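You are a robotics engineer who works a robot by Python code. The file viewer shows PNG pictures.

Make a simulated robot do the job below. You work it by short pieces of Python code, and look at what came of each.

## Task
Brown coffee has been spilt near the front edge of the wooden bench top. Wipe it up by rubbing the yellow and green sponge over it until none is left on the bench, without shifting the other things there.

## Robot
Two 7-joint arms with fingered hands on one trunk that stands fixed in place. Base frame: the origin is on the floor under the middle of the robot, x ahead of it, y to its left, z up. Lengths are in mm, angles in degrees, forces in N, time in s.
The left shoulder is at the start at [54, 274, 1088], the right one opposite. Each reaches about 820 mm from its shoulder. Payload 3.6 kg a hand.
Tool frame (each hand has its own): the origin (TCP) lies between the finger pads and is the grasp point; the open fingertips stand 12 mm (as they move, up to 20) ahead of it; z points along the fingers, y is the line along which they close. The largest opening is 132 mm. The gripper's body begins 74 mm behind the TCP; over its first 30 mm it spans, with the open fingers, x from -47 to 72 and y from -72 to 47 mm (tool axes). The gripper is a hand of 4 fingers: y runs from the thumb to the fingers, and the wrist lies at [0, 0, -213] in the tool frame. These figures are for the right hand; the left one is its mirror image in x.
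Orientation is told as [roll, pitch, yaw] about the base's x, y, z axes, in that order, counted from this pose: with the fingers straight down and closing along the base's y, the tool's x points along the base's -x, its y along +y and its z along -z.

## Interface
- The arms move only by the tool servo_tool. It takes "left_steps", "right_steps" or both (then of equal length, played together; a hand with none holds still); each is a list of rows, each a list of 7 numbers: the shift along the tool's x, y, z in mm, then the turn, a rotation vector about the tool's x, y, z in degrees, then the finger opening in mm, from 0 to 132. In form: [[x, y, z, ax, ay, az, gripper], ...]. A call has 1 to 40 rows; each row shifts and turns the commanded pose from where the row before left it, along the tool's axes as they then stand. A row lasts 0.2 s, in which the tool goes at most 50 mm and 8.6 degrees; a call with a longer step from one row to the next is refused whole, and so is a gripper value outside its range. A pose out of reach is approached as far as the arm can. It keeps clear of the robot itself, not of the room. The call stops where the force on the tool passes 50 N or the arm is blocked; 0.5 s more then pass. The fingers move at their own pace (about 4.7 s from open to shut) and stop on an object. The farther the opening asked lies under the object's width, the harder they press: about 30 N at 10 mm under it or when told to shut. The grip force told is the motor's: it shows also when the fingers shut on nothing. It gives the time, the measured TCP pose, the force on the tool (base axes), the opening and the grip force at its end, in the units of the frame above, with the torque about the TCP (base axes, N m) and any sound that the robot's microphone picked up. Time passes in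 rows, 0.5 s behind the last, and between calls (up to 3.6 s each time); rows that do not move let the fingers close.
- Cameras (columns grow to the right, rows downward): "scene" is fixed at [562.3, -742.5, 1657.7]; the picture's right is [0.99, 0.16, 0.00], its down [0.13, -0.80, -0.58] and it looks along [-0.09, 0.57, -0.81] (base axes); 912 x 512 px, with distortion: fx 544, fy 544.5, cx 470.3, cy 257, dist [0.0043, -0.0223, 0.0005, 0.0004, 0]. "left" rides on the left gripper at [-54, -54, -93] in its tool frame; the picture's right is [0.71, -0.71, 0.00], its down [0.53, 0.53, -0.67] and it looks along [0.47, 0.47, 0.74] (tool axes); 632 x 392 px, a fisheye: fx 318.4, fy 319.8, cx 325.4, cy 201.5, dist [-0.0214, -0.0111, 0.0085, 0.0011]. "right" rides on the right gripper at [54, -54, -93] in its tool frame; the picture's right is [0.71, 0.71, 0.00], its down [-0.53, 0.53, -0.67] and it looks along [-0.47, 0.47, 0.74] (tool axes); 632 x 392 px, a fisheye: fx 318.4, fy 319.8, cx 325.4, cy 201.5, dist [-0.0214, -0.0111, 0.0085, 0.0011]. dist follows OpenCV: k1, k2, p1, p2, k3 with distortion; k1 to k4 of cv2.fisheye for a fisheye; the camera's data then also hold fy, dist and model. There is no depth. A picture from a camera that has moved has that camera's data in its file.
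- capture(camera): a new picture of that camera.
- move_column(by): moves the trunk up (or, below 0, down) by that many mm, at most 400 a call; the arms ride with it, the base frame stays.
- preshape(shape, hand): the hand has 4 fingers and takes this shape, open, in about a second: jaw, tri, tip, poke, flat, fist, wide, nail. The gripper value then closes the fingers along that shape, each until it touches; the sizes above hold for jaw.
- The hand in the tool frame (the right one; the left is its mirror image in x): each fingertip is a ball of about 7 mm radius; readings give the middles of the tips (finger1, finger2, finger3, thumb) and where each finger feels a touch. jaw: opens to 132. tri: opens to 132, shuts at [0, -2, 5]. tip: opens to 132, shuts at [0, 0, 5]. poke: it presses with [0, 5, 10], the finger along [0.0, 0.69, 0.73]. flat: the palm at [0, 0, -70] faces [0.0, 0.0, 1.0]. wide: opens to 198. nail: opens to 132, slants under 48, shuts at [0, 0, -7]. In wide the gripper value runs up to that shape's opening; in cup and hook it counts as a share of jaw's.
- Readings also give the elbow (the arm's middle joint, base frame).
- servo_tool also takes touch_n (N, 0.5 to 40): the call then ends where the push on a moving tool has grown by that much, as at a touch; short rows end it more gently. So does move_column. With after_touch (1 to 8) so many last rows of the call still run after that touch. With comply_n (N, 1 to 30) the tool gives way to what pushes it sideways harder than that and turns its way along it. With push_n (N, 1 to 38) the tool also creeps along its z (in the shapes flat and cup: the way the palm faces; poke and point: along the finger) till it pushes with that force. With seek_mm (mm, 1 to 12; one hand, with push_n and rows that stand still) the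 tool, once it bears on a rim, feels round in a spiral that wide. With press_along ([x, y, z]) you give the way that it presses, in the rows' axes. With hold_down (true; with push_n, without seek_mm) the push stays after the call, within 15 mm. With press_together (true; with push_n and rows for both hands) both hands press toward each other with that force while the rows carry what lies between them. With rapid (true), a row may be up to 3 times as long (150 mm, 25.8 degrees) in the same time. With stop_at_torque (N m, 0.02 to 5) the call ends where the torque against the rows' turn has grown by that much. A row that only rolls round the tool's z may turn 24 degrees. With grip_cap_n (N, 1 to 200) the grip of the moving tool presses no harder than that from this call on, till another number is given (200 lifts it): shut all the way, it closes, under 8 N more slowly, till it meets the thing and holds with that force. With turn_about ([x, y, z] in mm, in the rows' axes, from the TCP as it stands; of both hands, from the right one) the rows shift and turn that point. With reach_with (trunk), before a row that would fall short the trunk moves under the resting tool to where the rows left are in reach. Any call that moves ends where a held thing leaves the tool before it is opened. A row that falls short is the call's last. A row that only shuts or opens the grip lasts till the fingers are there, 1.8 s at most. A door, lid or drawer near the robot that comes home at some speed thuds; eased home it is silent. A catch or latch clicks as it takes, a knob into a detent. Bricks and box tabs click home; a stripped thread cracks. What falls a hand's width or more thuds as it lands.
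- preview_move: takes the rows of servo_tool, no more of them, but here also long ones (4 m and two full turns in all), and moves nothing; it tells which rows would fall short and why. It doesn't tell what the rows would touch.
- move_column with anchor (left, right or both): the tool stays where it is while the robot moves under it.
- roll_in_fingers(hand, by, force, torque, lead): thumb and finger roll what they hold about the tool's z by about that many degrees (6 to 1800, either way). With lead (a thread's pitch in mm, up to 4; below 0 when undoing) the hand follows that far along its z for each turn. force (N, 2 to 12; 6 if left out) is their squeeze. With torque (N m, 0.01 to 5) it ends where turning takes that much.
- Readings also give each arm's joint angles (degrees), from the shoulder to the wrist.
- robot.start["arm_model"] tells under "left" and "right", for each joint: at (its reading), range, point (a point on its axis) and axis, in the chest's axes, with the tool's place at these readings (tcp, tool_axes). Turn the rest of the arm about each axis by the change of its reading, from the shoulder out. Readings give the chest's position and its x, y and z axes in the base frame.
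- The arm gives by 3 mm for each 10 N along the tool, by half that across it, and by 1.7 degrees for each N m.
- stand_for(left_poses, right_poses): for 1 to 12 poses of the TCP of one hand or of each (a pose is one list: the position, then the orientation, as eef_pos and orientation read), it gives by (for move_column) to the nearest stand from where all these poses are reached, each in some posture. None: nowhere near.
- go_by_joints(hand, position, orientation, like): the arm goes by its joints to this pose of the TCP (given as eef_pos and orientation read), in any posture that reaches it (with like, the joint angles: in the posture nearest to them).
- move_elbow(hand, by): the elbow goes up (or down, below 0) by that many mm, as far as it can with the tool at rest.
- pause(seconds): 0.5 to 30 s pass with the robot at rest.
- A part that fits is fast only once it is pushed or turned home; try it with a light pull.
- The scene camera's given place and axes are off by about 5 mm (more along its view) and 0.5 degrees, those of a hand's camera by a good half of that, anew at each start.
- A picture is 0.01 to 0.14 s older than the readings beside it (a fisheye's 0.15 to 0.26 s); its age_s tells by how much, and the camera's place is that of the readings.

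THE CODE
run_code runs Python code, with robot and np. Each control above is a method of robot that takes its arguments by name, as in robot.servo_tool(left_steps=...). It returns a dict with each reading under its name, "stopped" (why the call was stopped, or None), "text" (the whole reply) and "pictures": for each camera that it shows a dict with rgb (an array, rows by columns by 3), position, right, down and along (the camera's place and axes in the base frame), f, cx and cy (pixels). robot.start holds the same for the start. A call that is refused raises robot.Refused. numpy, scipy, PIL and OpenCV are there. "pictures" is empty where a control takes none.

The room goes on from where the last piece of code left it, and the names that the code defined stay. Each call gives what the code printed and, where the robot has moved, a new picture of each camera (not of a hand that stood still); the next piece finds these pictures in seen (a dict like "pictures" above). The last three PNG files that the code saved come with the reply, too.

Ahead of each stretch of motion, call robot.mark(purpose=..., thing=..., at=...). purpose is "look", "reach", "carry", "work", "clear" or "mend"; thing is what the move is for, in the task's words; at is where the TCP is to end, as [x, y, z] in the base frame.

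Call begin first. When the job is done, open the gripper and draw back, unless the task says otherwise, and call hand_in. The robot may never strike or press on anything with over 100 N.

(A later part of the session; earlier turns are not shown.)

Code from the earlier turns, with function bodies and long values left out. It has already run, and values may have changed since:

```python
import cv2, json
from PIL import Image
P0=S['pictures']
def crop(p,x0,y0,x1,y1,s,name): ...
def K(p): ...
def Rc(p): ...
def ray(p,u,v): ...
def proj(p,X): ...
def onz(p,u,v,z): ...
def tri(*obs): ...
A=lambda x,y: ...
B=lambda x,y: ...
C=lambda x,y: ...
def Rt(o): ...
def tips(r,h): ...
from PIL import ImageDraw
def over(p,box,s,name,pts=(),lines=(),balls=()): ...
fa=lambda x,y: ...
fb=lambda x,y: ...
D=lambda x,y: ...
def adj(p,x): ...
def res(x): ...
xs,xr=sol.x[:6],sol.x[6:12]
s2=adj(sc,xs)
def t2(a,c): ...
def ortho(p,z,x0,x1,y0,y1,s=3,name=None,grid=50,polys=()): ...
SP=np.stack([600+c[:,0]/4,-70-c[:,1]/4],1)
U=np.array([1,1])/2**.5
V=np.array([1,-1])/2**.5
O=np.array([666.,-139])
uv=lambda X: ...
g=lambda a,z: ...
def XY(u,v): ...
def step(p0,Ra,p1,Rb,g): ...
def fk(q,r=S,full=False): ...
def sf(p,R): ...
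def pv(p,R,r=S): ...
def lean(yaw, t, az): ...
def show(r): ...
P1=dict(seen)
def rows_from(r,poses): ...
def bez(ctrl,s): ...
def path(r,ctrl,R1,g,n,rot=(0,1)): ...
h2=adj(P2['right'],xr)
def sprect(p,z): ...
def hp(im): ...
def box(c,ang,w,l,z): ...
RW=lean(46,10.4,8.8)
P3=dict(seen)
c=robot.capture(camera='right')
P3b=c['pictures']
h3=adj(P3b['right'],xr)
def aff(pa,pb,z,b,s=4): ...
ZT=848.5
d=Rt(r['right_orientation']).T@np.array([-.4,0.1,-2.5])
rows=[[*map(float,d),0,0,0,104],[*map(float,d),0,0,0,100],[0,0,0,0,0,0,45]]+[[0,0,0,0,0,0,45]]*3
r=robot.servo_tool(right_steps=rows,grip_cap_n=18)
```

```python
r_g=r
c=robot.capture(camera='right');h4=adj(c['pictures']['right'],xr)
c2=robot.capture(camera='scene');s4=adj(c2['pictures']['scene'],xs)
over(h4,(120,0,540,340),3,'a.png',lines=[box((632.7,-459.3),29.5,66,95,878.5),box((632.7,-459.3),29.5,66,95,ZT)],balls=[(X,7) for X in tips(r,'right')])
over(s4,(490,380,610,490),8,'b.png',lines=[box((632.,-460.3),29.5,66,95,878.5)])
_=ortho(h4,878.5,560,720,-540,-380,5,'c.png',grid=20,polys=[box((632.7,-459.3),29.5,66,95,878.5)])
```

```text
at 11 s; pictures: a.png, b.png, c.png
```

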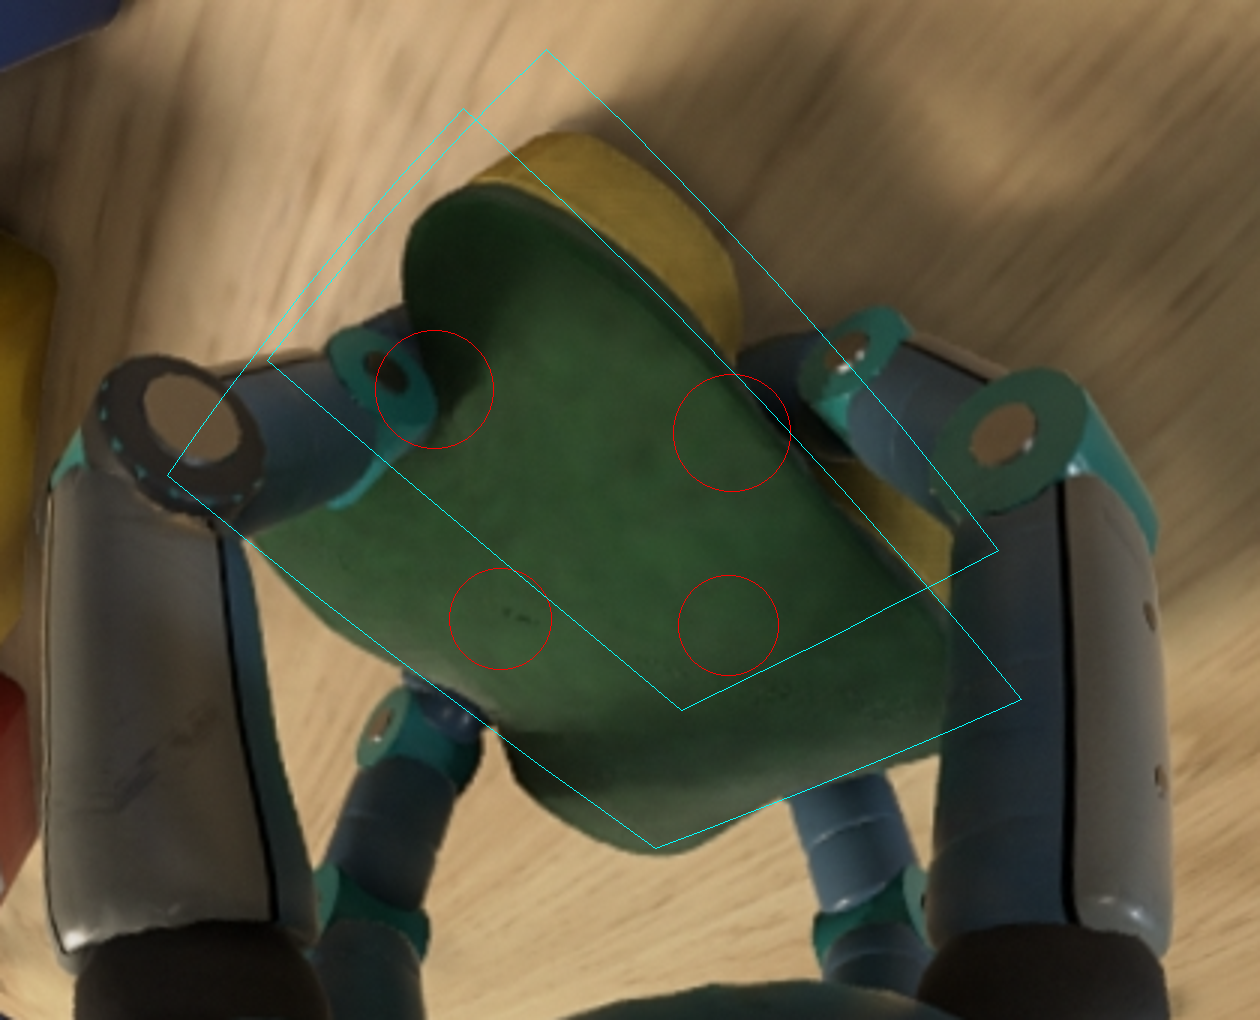

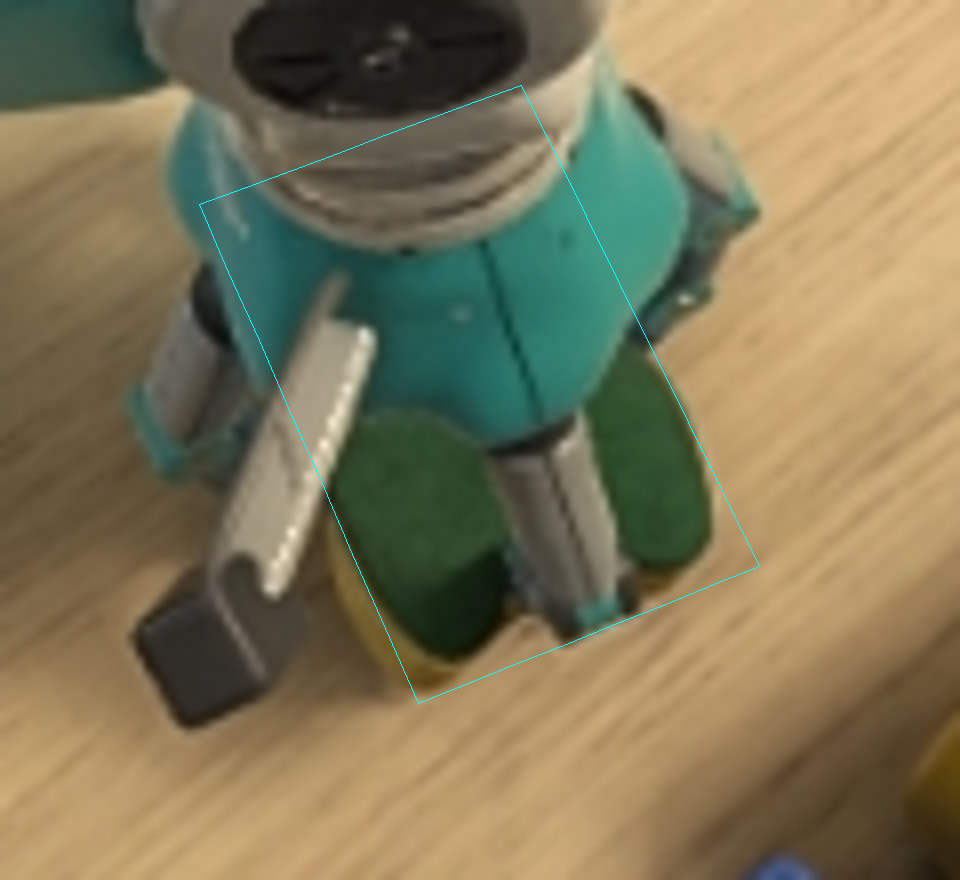

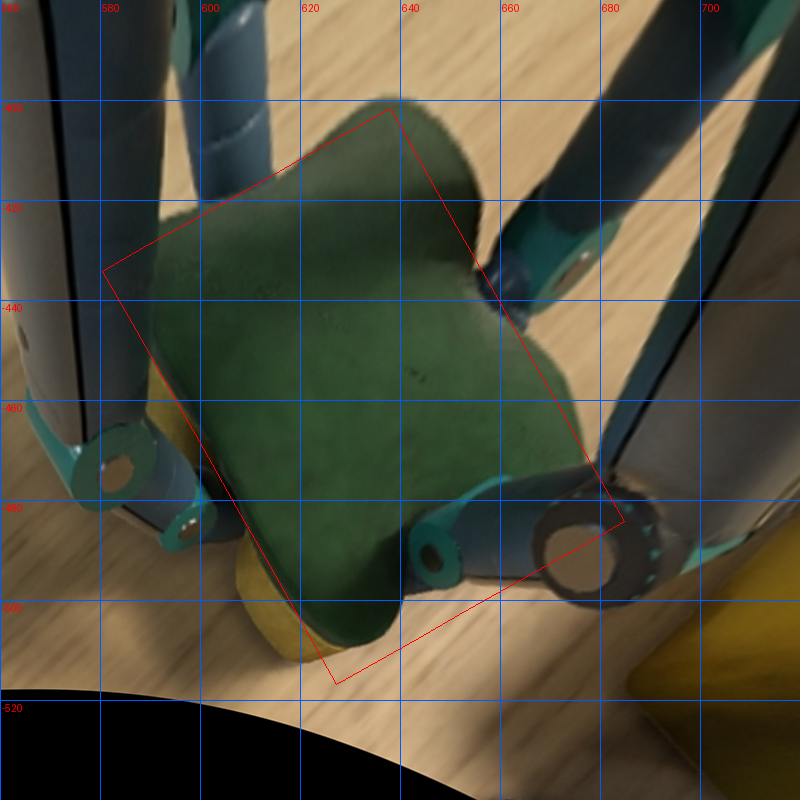

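```python
T0=np.r_[XY(2,-12),895.]
robot.mark(purpose='carry',thing='sponge',at=T0.tolist())
ps=path(r,[[631,-460,945],[635,-420,945],[675,-190,930],[*T0[:2],935],T0],RW,45,16,rot=(.15,.8))
print(np.array([p[0] for p in ps]).round(0))
rows=rows_from(r,ps);t=robot.preview_move(right_steps=rows)['text'];print(t)
if t.startswith('every'):
    r=robot.servo_tool(right_steps=rows);show(r)
```

```text
[[ 631. -460.  881.]
 [ 631. -458.  893.]
 [ 632. -452.  906.]
 [ 634. -440.  918.]
 [ 637. -418.  927.]
 [ 641. -387.  932.]
 [ 646. -347.  935.]
 [ 651. -301.  935.]
 [ 656. -255.  933.]
 [ 659. -212.  930.]
 [ 661. -178.  926.]
 [ 661. -154.  920.]
 [ 660. -139.  914.]
 [ 659. -132.  907.]
 [ 659. -130.  900.]
 [ 659. -129.  895.]]
every row is in reach
right fingertips at the last pose, as now bent (base frame): [[641.0, -149.0, 887.0], [637.0, -106.0, 887.0], [680.0, -108.0, 895.0], [684.0, -152.0, 894.0]]
stopped: None
time_s: 14.7
right_eef_pos: [656.9, -129.1, 894.7]
right_orientation: [-6.0, -8.2, 46.5]
right_wrist_force: [0.1, 0.7, -1.5]
right_ft_torque: [0.02, 0.0, -0.02]
right_gripper_width: 46.2
right_grasp_force: 5.1
right_shape: jaw
right_fingertips: [[28.0, 0.1, 5.4], [-0.2, 32.2, 6.1], [-27.7, -0.5, 4.8], [0.1, -33.8, 6.0]]
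right_joint angles: [106.4, 29.6, -67.1, 44.5, -92.8, 93.9, 81.5]
right_elbow: [380.1, -284.5, 1039.7]
right joints allow a turn about the tool's z of: [90.0, -250.0]
trunk travel left (down, up): [-237.0, 438.0]
chest position: [32.2, -1.0, 960.6]
chest axes: [[0.9887, 0.0, -0.1497], [0.0, 1.0, 0.0001], [0.1497, -0.0001, 0.9887]]
at 15 s; pictures: scene, right
```

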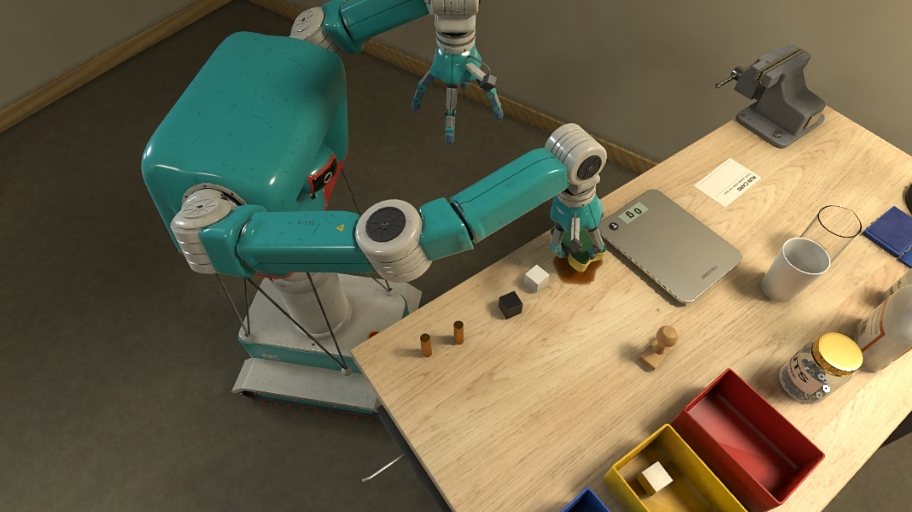

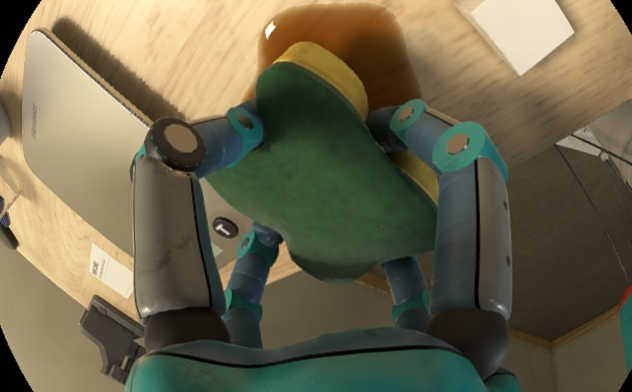

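```python
P5=dict(seen);h5=adj(P5['right'],xr);s5=adj(P5['scene'],xs)
def ouv(p,z,u0=-130,u1=130,v0=-110,v1=130,s=4,name=None,polys=(),grid=20):
    us=np.arange(u0,u1,1/s);vs=np.arange(v0,v1,1/s);UU,VV=np.meshgrid(us,vs)
    X=O+UU.reshape(-1,1)*U+VV.reshape(-1,1)*V
    q=proj(p,np.c_[X,np.full(len(X),z)]).astype(np.float32)
    im=cv2.remap(p['rgb'],q[:,0].reshape(UU.shape),q[:,1].reshape(UU.shape),cv2.INTER_CUBIC)
    if name:
        I=Image.fromarray(im);d=ImageDraw.Draw(I)
        for u in range(-200,200,grid):
            d.text(((u-u0)*s-6,2),str(u),fill='red')
            for v in range(-200,200,grid):
                x,y=(u-u0)*s,(v-v0)*s;d.ellipse((x-1,y-1,x+1,y+1),fill='blue')
        for v in range(-200,200,grid):d.text((2,(v-v0)*s-5),str(v),fill='red')
        for L in polys:d.line([((q[0]-u0)*s,(q[1]-v0)*s) for q in L],fill='cyan')
        I.save(name)
    return im
ZT=849
SPuv=uv(np.array([onz(s2,*q,ZT) for q in proj(s2,np.c_[SP,np.full(len(SP),852)])[::6]]))
_=ouv(h5,ZT,name='a.png',polys=[SPuv])
crop(P5['right'],430,0,600,100,6,'b.png')
crop(P5['scene'],510,190,640,300,8,'c.png')
print('tare',tri((s2,)+A(862,157)[1:],(h5,225.5,227)))
for a,b in [((400,388),(521,75)),((330,442),(574,33)),((477,452),(469,13))]:
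    X,e=tri((s2,)+A(*a)[1:],(h5,*b));print(X,e,uv(X),uv(onz(h5,*b,879)),uv(g(A(*a),879)))
print(SPuv.min(0),SPuv.max(0))
```

```text
tare (array([727.8, -53.5, 864.3]), [0.7, 0.7])
[ 591.2 -176.1  879.3] [0.8, 0.8] [-79.1 -26.7] [-79.2 -25.9] [-78.8 -27.7]
[ 573.  -197.8  878.1] [1.1, 1.1] [-107.3  -24.2] [-106.8  -22.4] [-107.6  -25. ]
[ 614.7 -193.5  877.7] [0.1, 0.1] [-74.8   2.3] [-74.6   2.8] [-75.5   2.7]
[-49.6 -39.5] [45.7 44.1]
at 15 s; pictures: a.png, b.png, c.png
```

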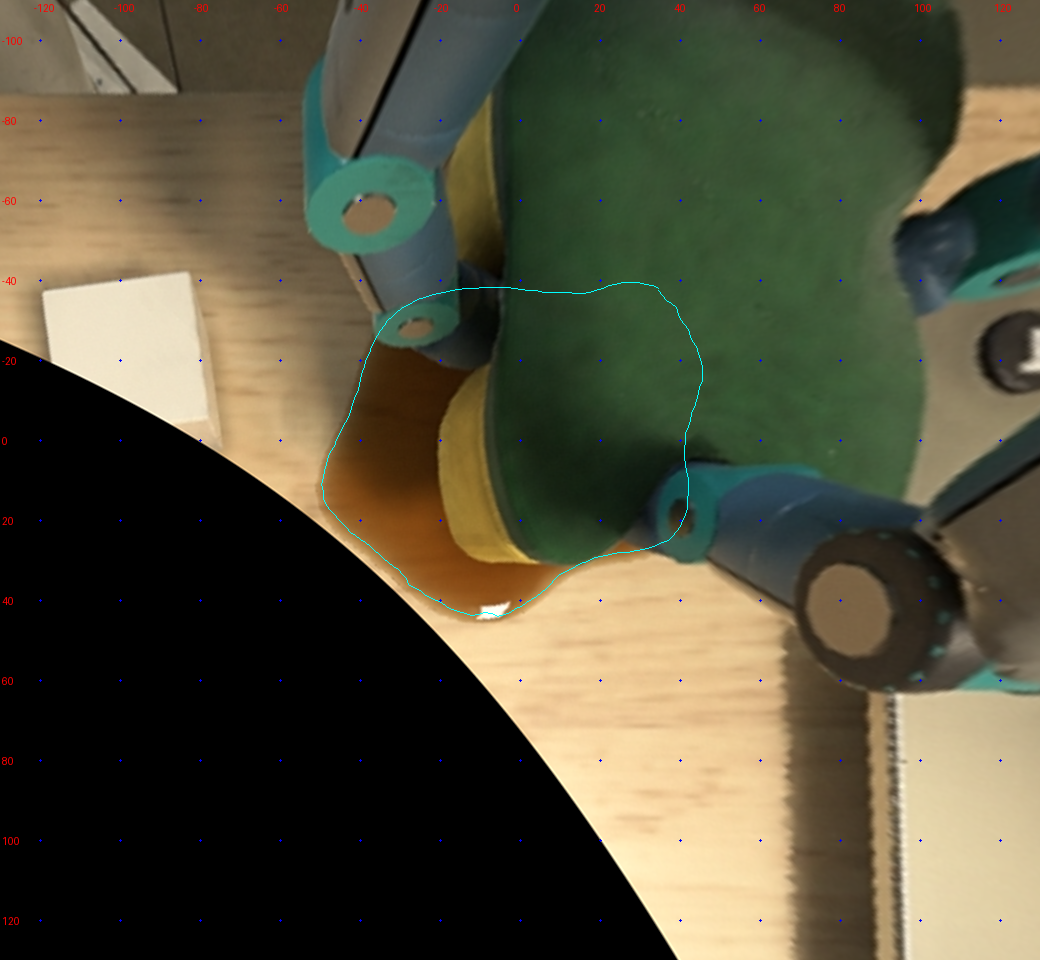

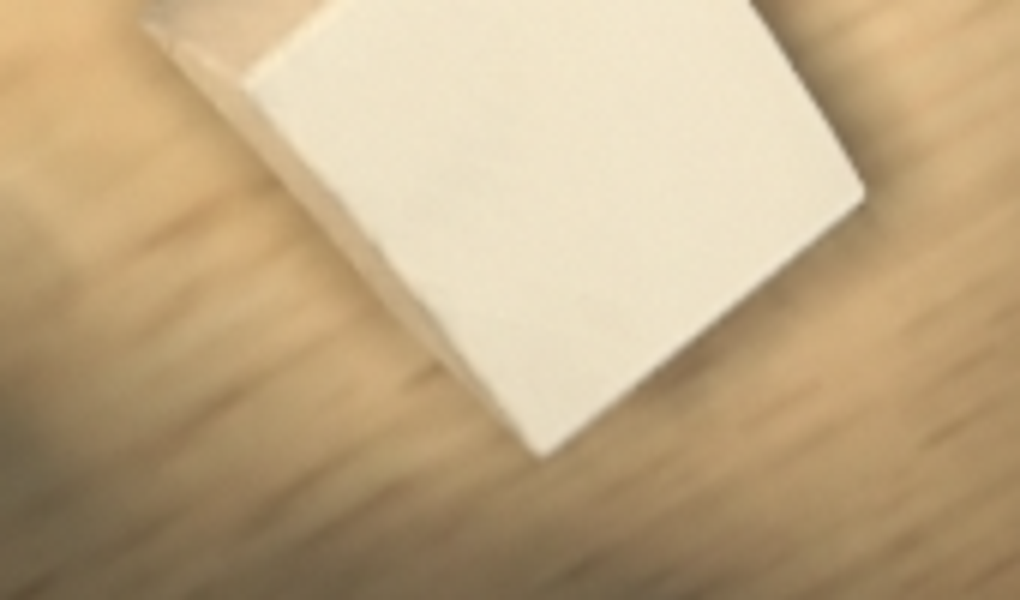

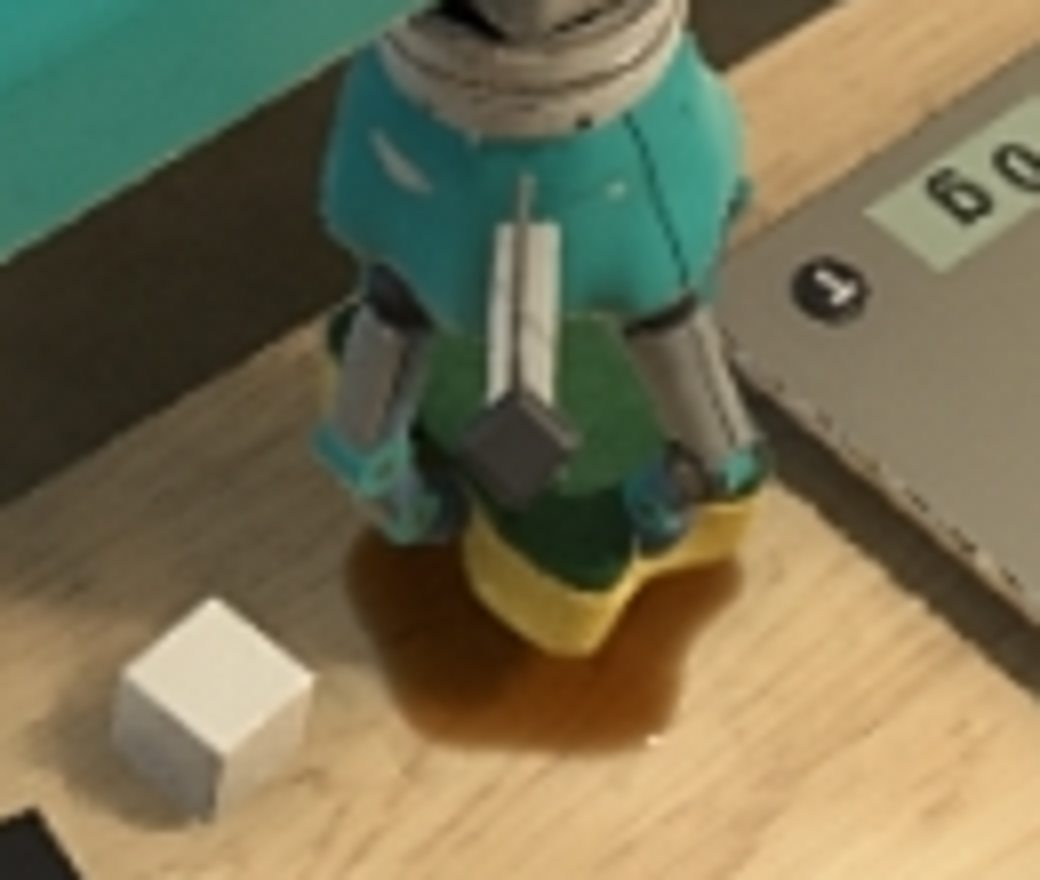

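```python
R=Rt(r['right_orientation']);p=np.array(r['right_eef_pos'])
for nm,q,yy in [('knuckle',(457,143),-8),('distal',(408,113),-7),('outer',(497,170),0)]:
    o,d=ray(h5,*q);o_=R.T@(o-p);d_=R.T@d;X=o_+d_*(yy-o_[1])/d_[1];W=R@X;print(nm,X.round(1),round(W[:2]@U,1),round(W[:2]@V,1),round(W[2],1))
robot.mark(purpose='work',thing='coffee spill',at=[*map(float,XY(2,-12)),869.])
ps=[(np.r_[p[:2],z],R,45) for z in [890,885,880,877,874.5,872.5,871,869.5,868,867]]
r=robot.servo_tool(right_steps=rows_from(r,ps),touch_n=3);show(r);print(tips(r,'right').round(1))
```

```text
knuckle [ 48.  -8. -36.] -52.6 5.6 29.4
distal [40.3 -7.  -9.7] -41.2 7.0 4.5
outer [ 52.3  -0.  -41.9] -57.8 -2.9 33.8
stopped: None
time_s: 17.2
right_eef_pos: [658.8, -128.5, 869.6]
right_orientation: [-6.2, -8.1, 46.4]
right_wrist_force: [1.5, 0.7, 1.7]
right_ft_torque: [-0.03, -0.07, 0.0]
right_gripper_width: 44.6
right_grasp_force: 4.9
right_shape: jaw
right_fingertips: [[24.6, -0.4, 2.9], [0.0, 27.6, 4.9], [-25.1, 0.1, 4.2], [0.1, -31.0, 5.0]]
right_joint angles: [103.8, 30.0, -67.7, 46.9, -93.6, 91.6, 82.7]
right_elbow: [383.4, -290.3, 1026.6]
right joints allow a turn about the tool's z of: [90.0, -250.0]
trunk travel left (down, up): [-237.0, 438.0]
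chest position: [32.0, -0.9, 960.7]
chest axes: [[0.9888, 0.0, -0.1495], [0.0, 1.0, 0.0], [0.1495, 0.0, 0.9888]]
[[ 642.8 -146.3  863.3]
 [ 640.1 -109.1  861.8]
 [ 676.6 -110.3  869. ]
 [ 681.6 -150.   868. ]]
at 17 s; pictures: scene, right
```

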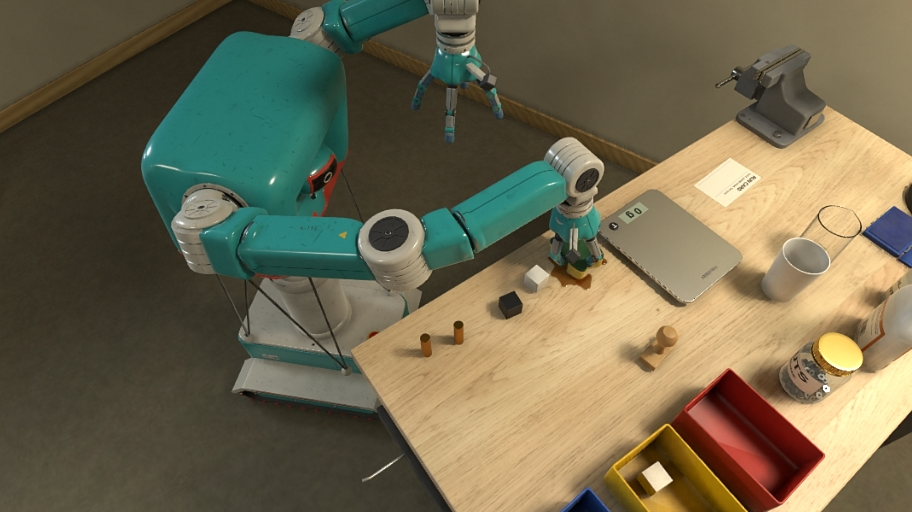

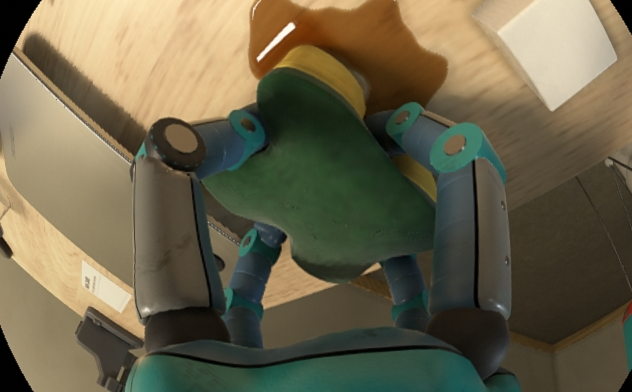

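```python
def look(new=True):
    global hc,sn
    hc=adj(robot.capture(camera='right')['pictures']['right'],xr);sn=adj(robot.capture(camera='scene')['pictures']['scene'],xs)
    ouv(hc,ZT,name='a.png',polys=[SPuv]);ouv(sn,ZT,name='b.png',polys=[SPuv]);crop(sn,510,200,640,310,8,'c.png')
look()
```

```text
at 17 s; pictures: a.png, b.png, c.png
```

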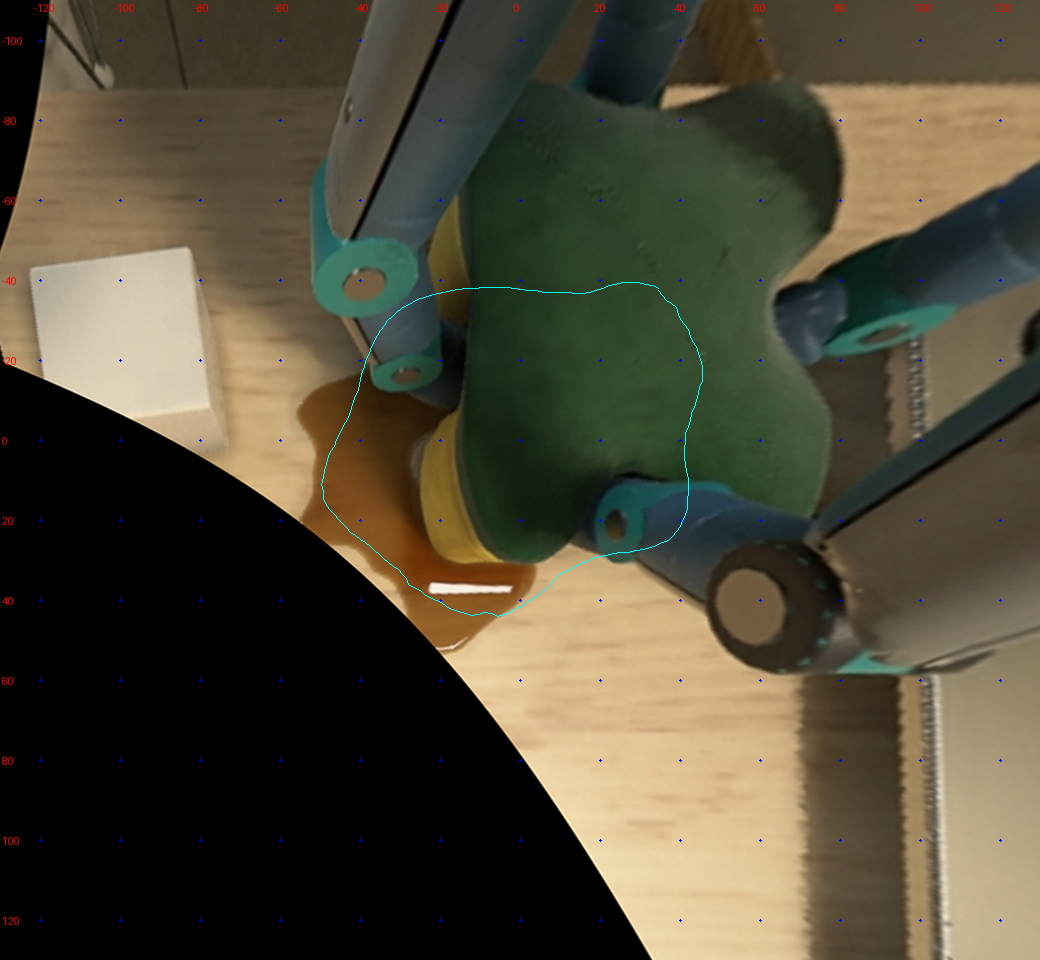

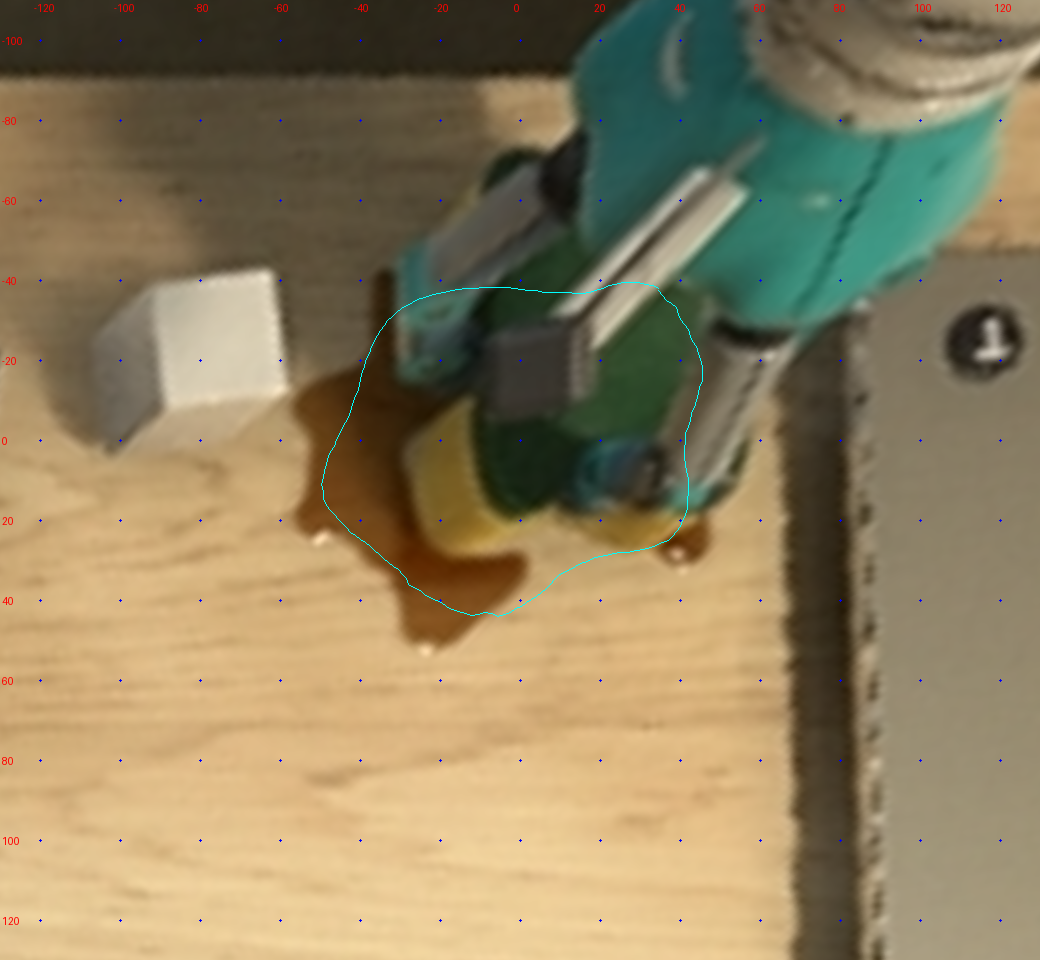

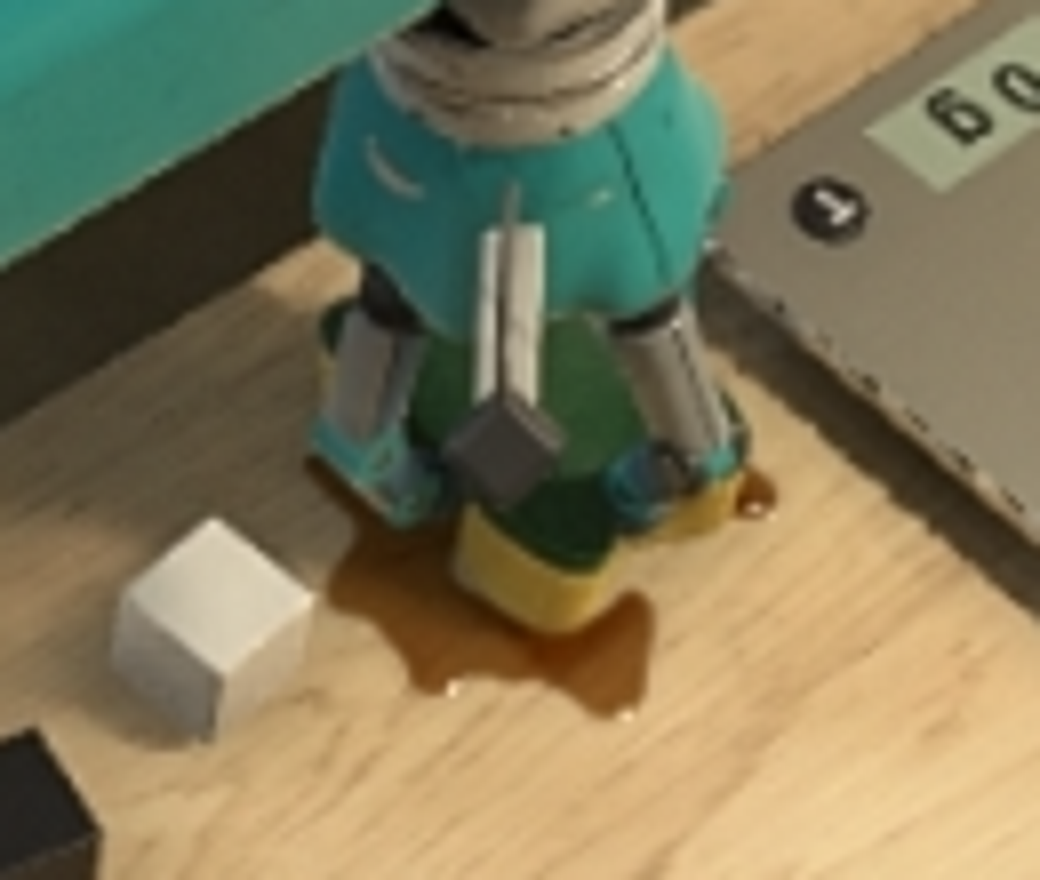

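```python
from scipy.interpolate import CubicSpline
def wipe_poses(r,wps,ds=8,g=45,z=None):
    p=np.array(r['right_eef_pos']);W=np.array([uv(p)]+list(wps),float)
    s=np.r_[0,np.cumsum(np.linalg.norm(np.diff(W,axis=0),axis=1))]
    from scipy.interpolate import PchipInterpolator
    cs=PchipInterpolator(s,W);n=int(np.ceil(s[-1]/ds));Q=cs(np.linspace(0,s[-1],n+1)[1:])
    R=Rt(r['right_orientation'])
    return [(np.r_[XY(*q),p[2] if z is None else z],R,g) for q in Q]
def wipe(r,wps,ds=8,f=4):
    rows=rows_from(r,wipe_poses(r,wps,ds));t=robot.preview_move(right_steps=rows)['text'];print(len(rows),t.split('\n')[0])
    if not t.startswith('every'): return r
    dn=Rt(r['right_orientation']).T@np.array([0,0,-1.])
    robot.mark(purpose='work',thing='coffee spill',at=[*map(float,XY(*wps[-1])),868.])
    r=robot.servo_tool(right_steps=rows,push_n=f,press_along=[float(a) for a in dn]);show(r);print('uv',uv(r['right_eef_pos']),tips(r,'right')[:,2].round(1));return r
r=wipe(r,[(-4,10),(-8,42)],ds=7)
look()
```

```text
8 every row is in reach
stopped: None
time_s: 19.4
right_eef_pos: [690.4, -173.5, 868.7]
right_orientation: [-6.1, -8.1, 46.6]
right_wrist_force: [-0.7, 1.1, 2.1]
right_ft_torque: [-0.02, -0.05, 0.03]
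right_gripper_width: 45.0
right_grasp_force: 1.6
right_shape: jaw
right_fingertips: [[26.9, 0.5, 4.6], [-0.2, 32.0, 6.1], [-27.6, 0.0, 6.0], [-0.1, -33.7, 5.5]]
right_joint angles: [104.8, 27.1, -68.2, 29.9, -93.6, 90.4, 68.8]
right_elbow: [384.3, -274.4, 1029.6]
right joints allow a turn about the tool's z of: [100.0, -240.0]
trunk travel left (down, up): [-237.0, 438.0]
chest position: [31.8, -0.8, 960.7]
chest axes: [[0.9888, -0.0001, -0.1493], [0.0, 1.0, -0.0002], [0.1493, 0.0002, 0.9888]]
uv [-7.1 41.6] [860.3 859.4 866.7 866.8]
at 19 s; pictures: scene, right, a.png, b.png, c.png
```

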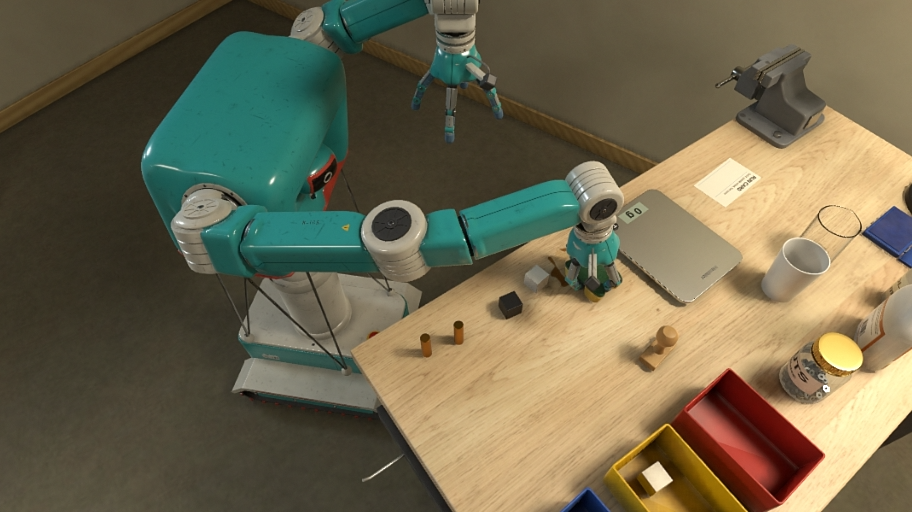

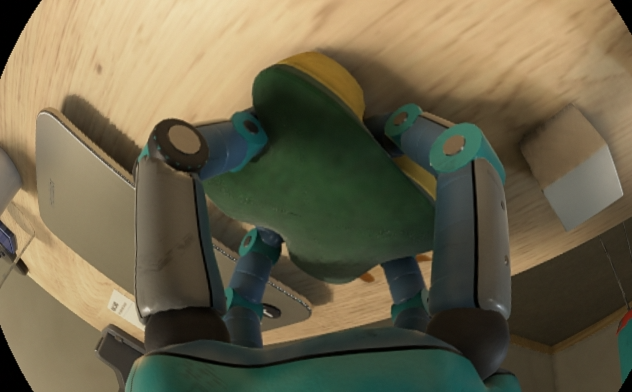

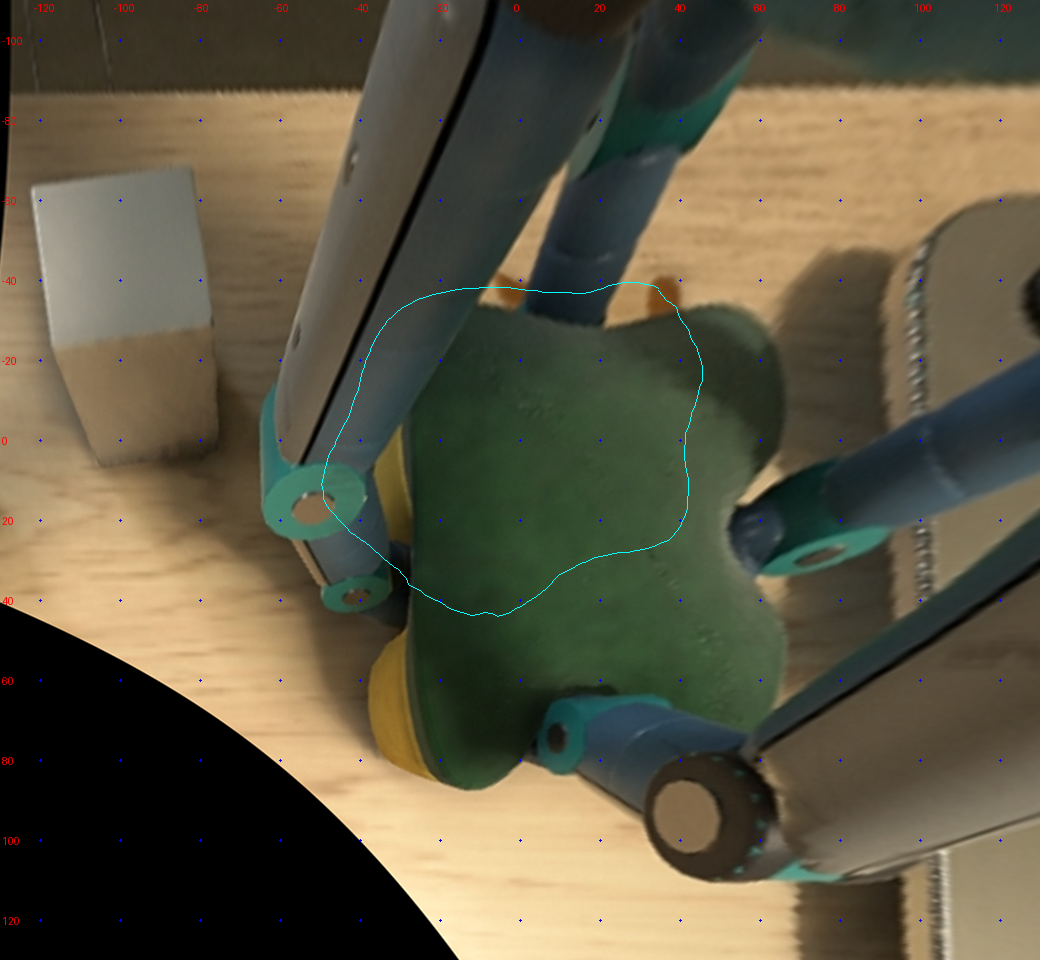

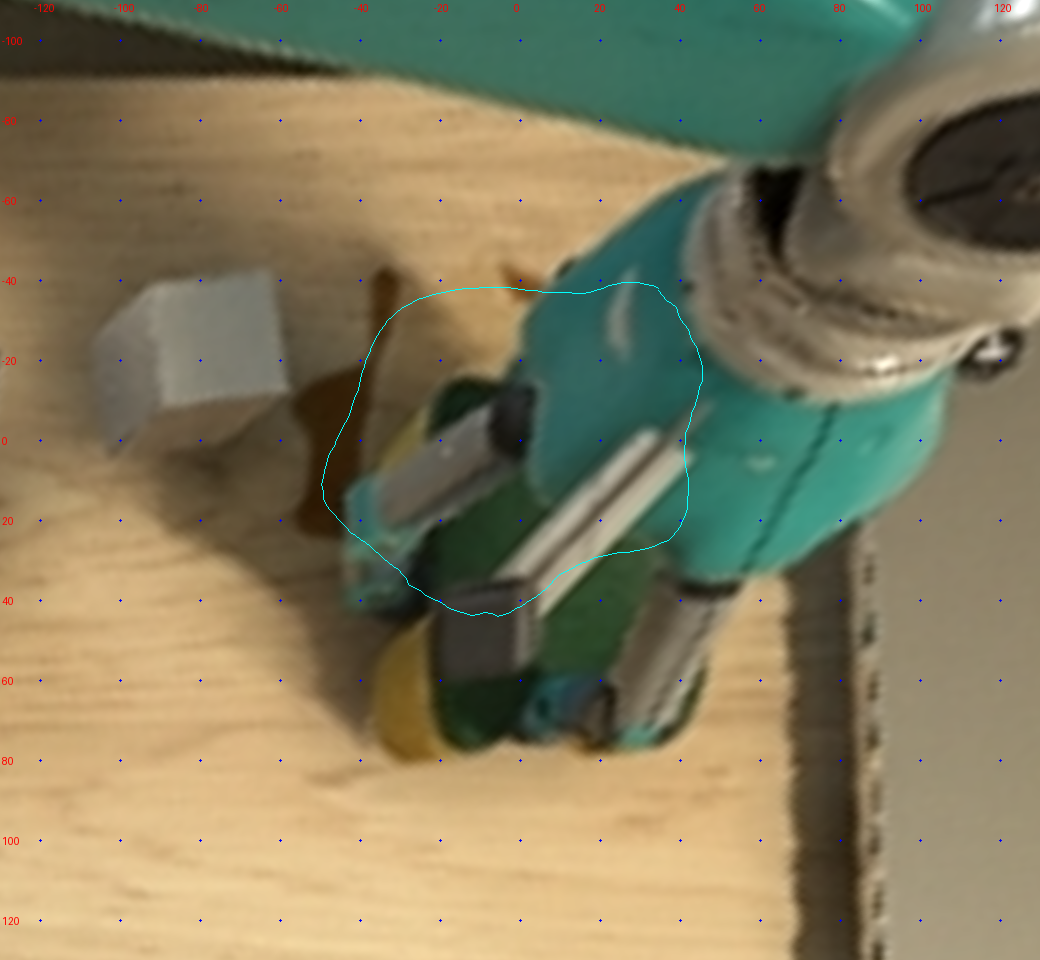

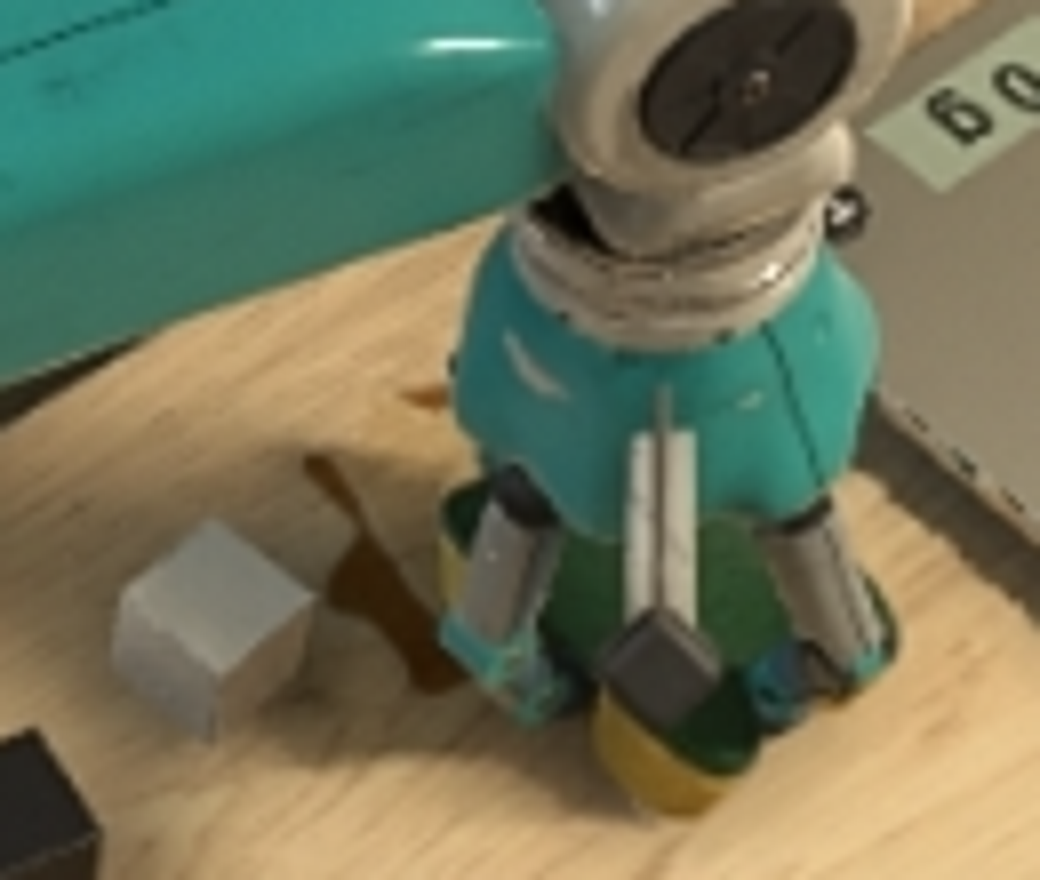

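```python
r=wipe(r,[(-21,50),(-33,41),(-33,22),(-19,14),(-16,0),(-15,-24),(2,-29),(22,-25),(24,-8),(23,11)],ds=7,f=3.5)
look()
```

```text
26 every row is in reach
stopped: None
time_s: 25.1
right_eef_pos: [689.1, -130.8, 867.4]
right_orientation: [-6.0, -8.1, 46.5]
right_wrist_force: [-0.7, 1.4, 3.9]
right_ft_torque: [0.01, 0.03, -0.05]
right_gripper_width: 46.7
right_grasp_force: 3.0
right_shape: jaw
right_fingertips: [[29.4, 0.0, 5.9], [0.0, 33.7, 6.2], [-29.5, 0.3, 5.6], [0.7, -33.4, 5.6]]
right_touch: [-, [3.8, 32.2, 14.1], -, -]
right_joint angles: [108.3, 17.1, -68.8, 16.3, -93.4, 89.7, 65.7]
right_elbow: [378.4, -215.9, 1030.7]
right joints allow a turn about the tool's z of: [110.0, -240.0]
trunk travel left (down, up): [-237.0, 438.0]
chest position: [31.7, -0.9, 960.7]
chest axes: [[0.9888, 0.0, -0.1492], [0.0, 1.0, 0.0], [0.1492, 0.0, 0.9888]]
uv [22.1 10.5] [857.4 857.8 866.  865.2]
at 25 s; pictures: scene, right, a.png, b.png, c.png
```

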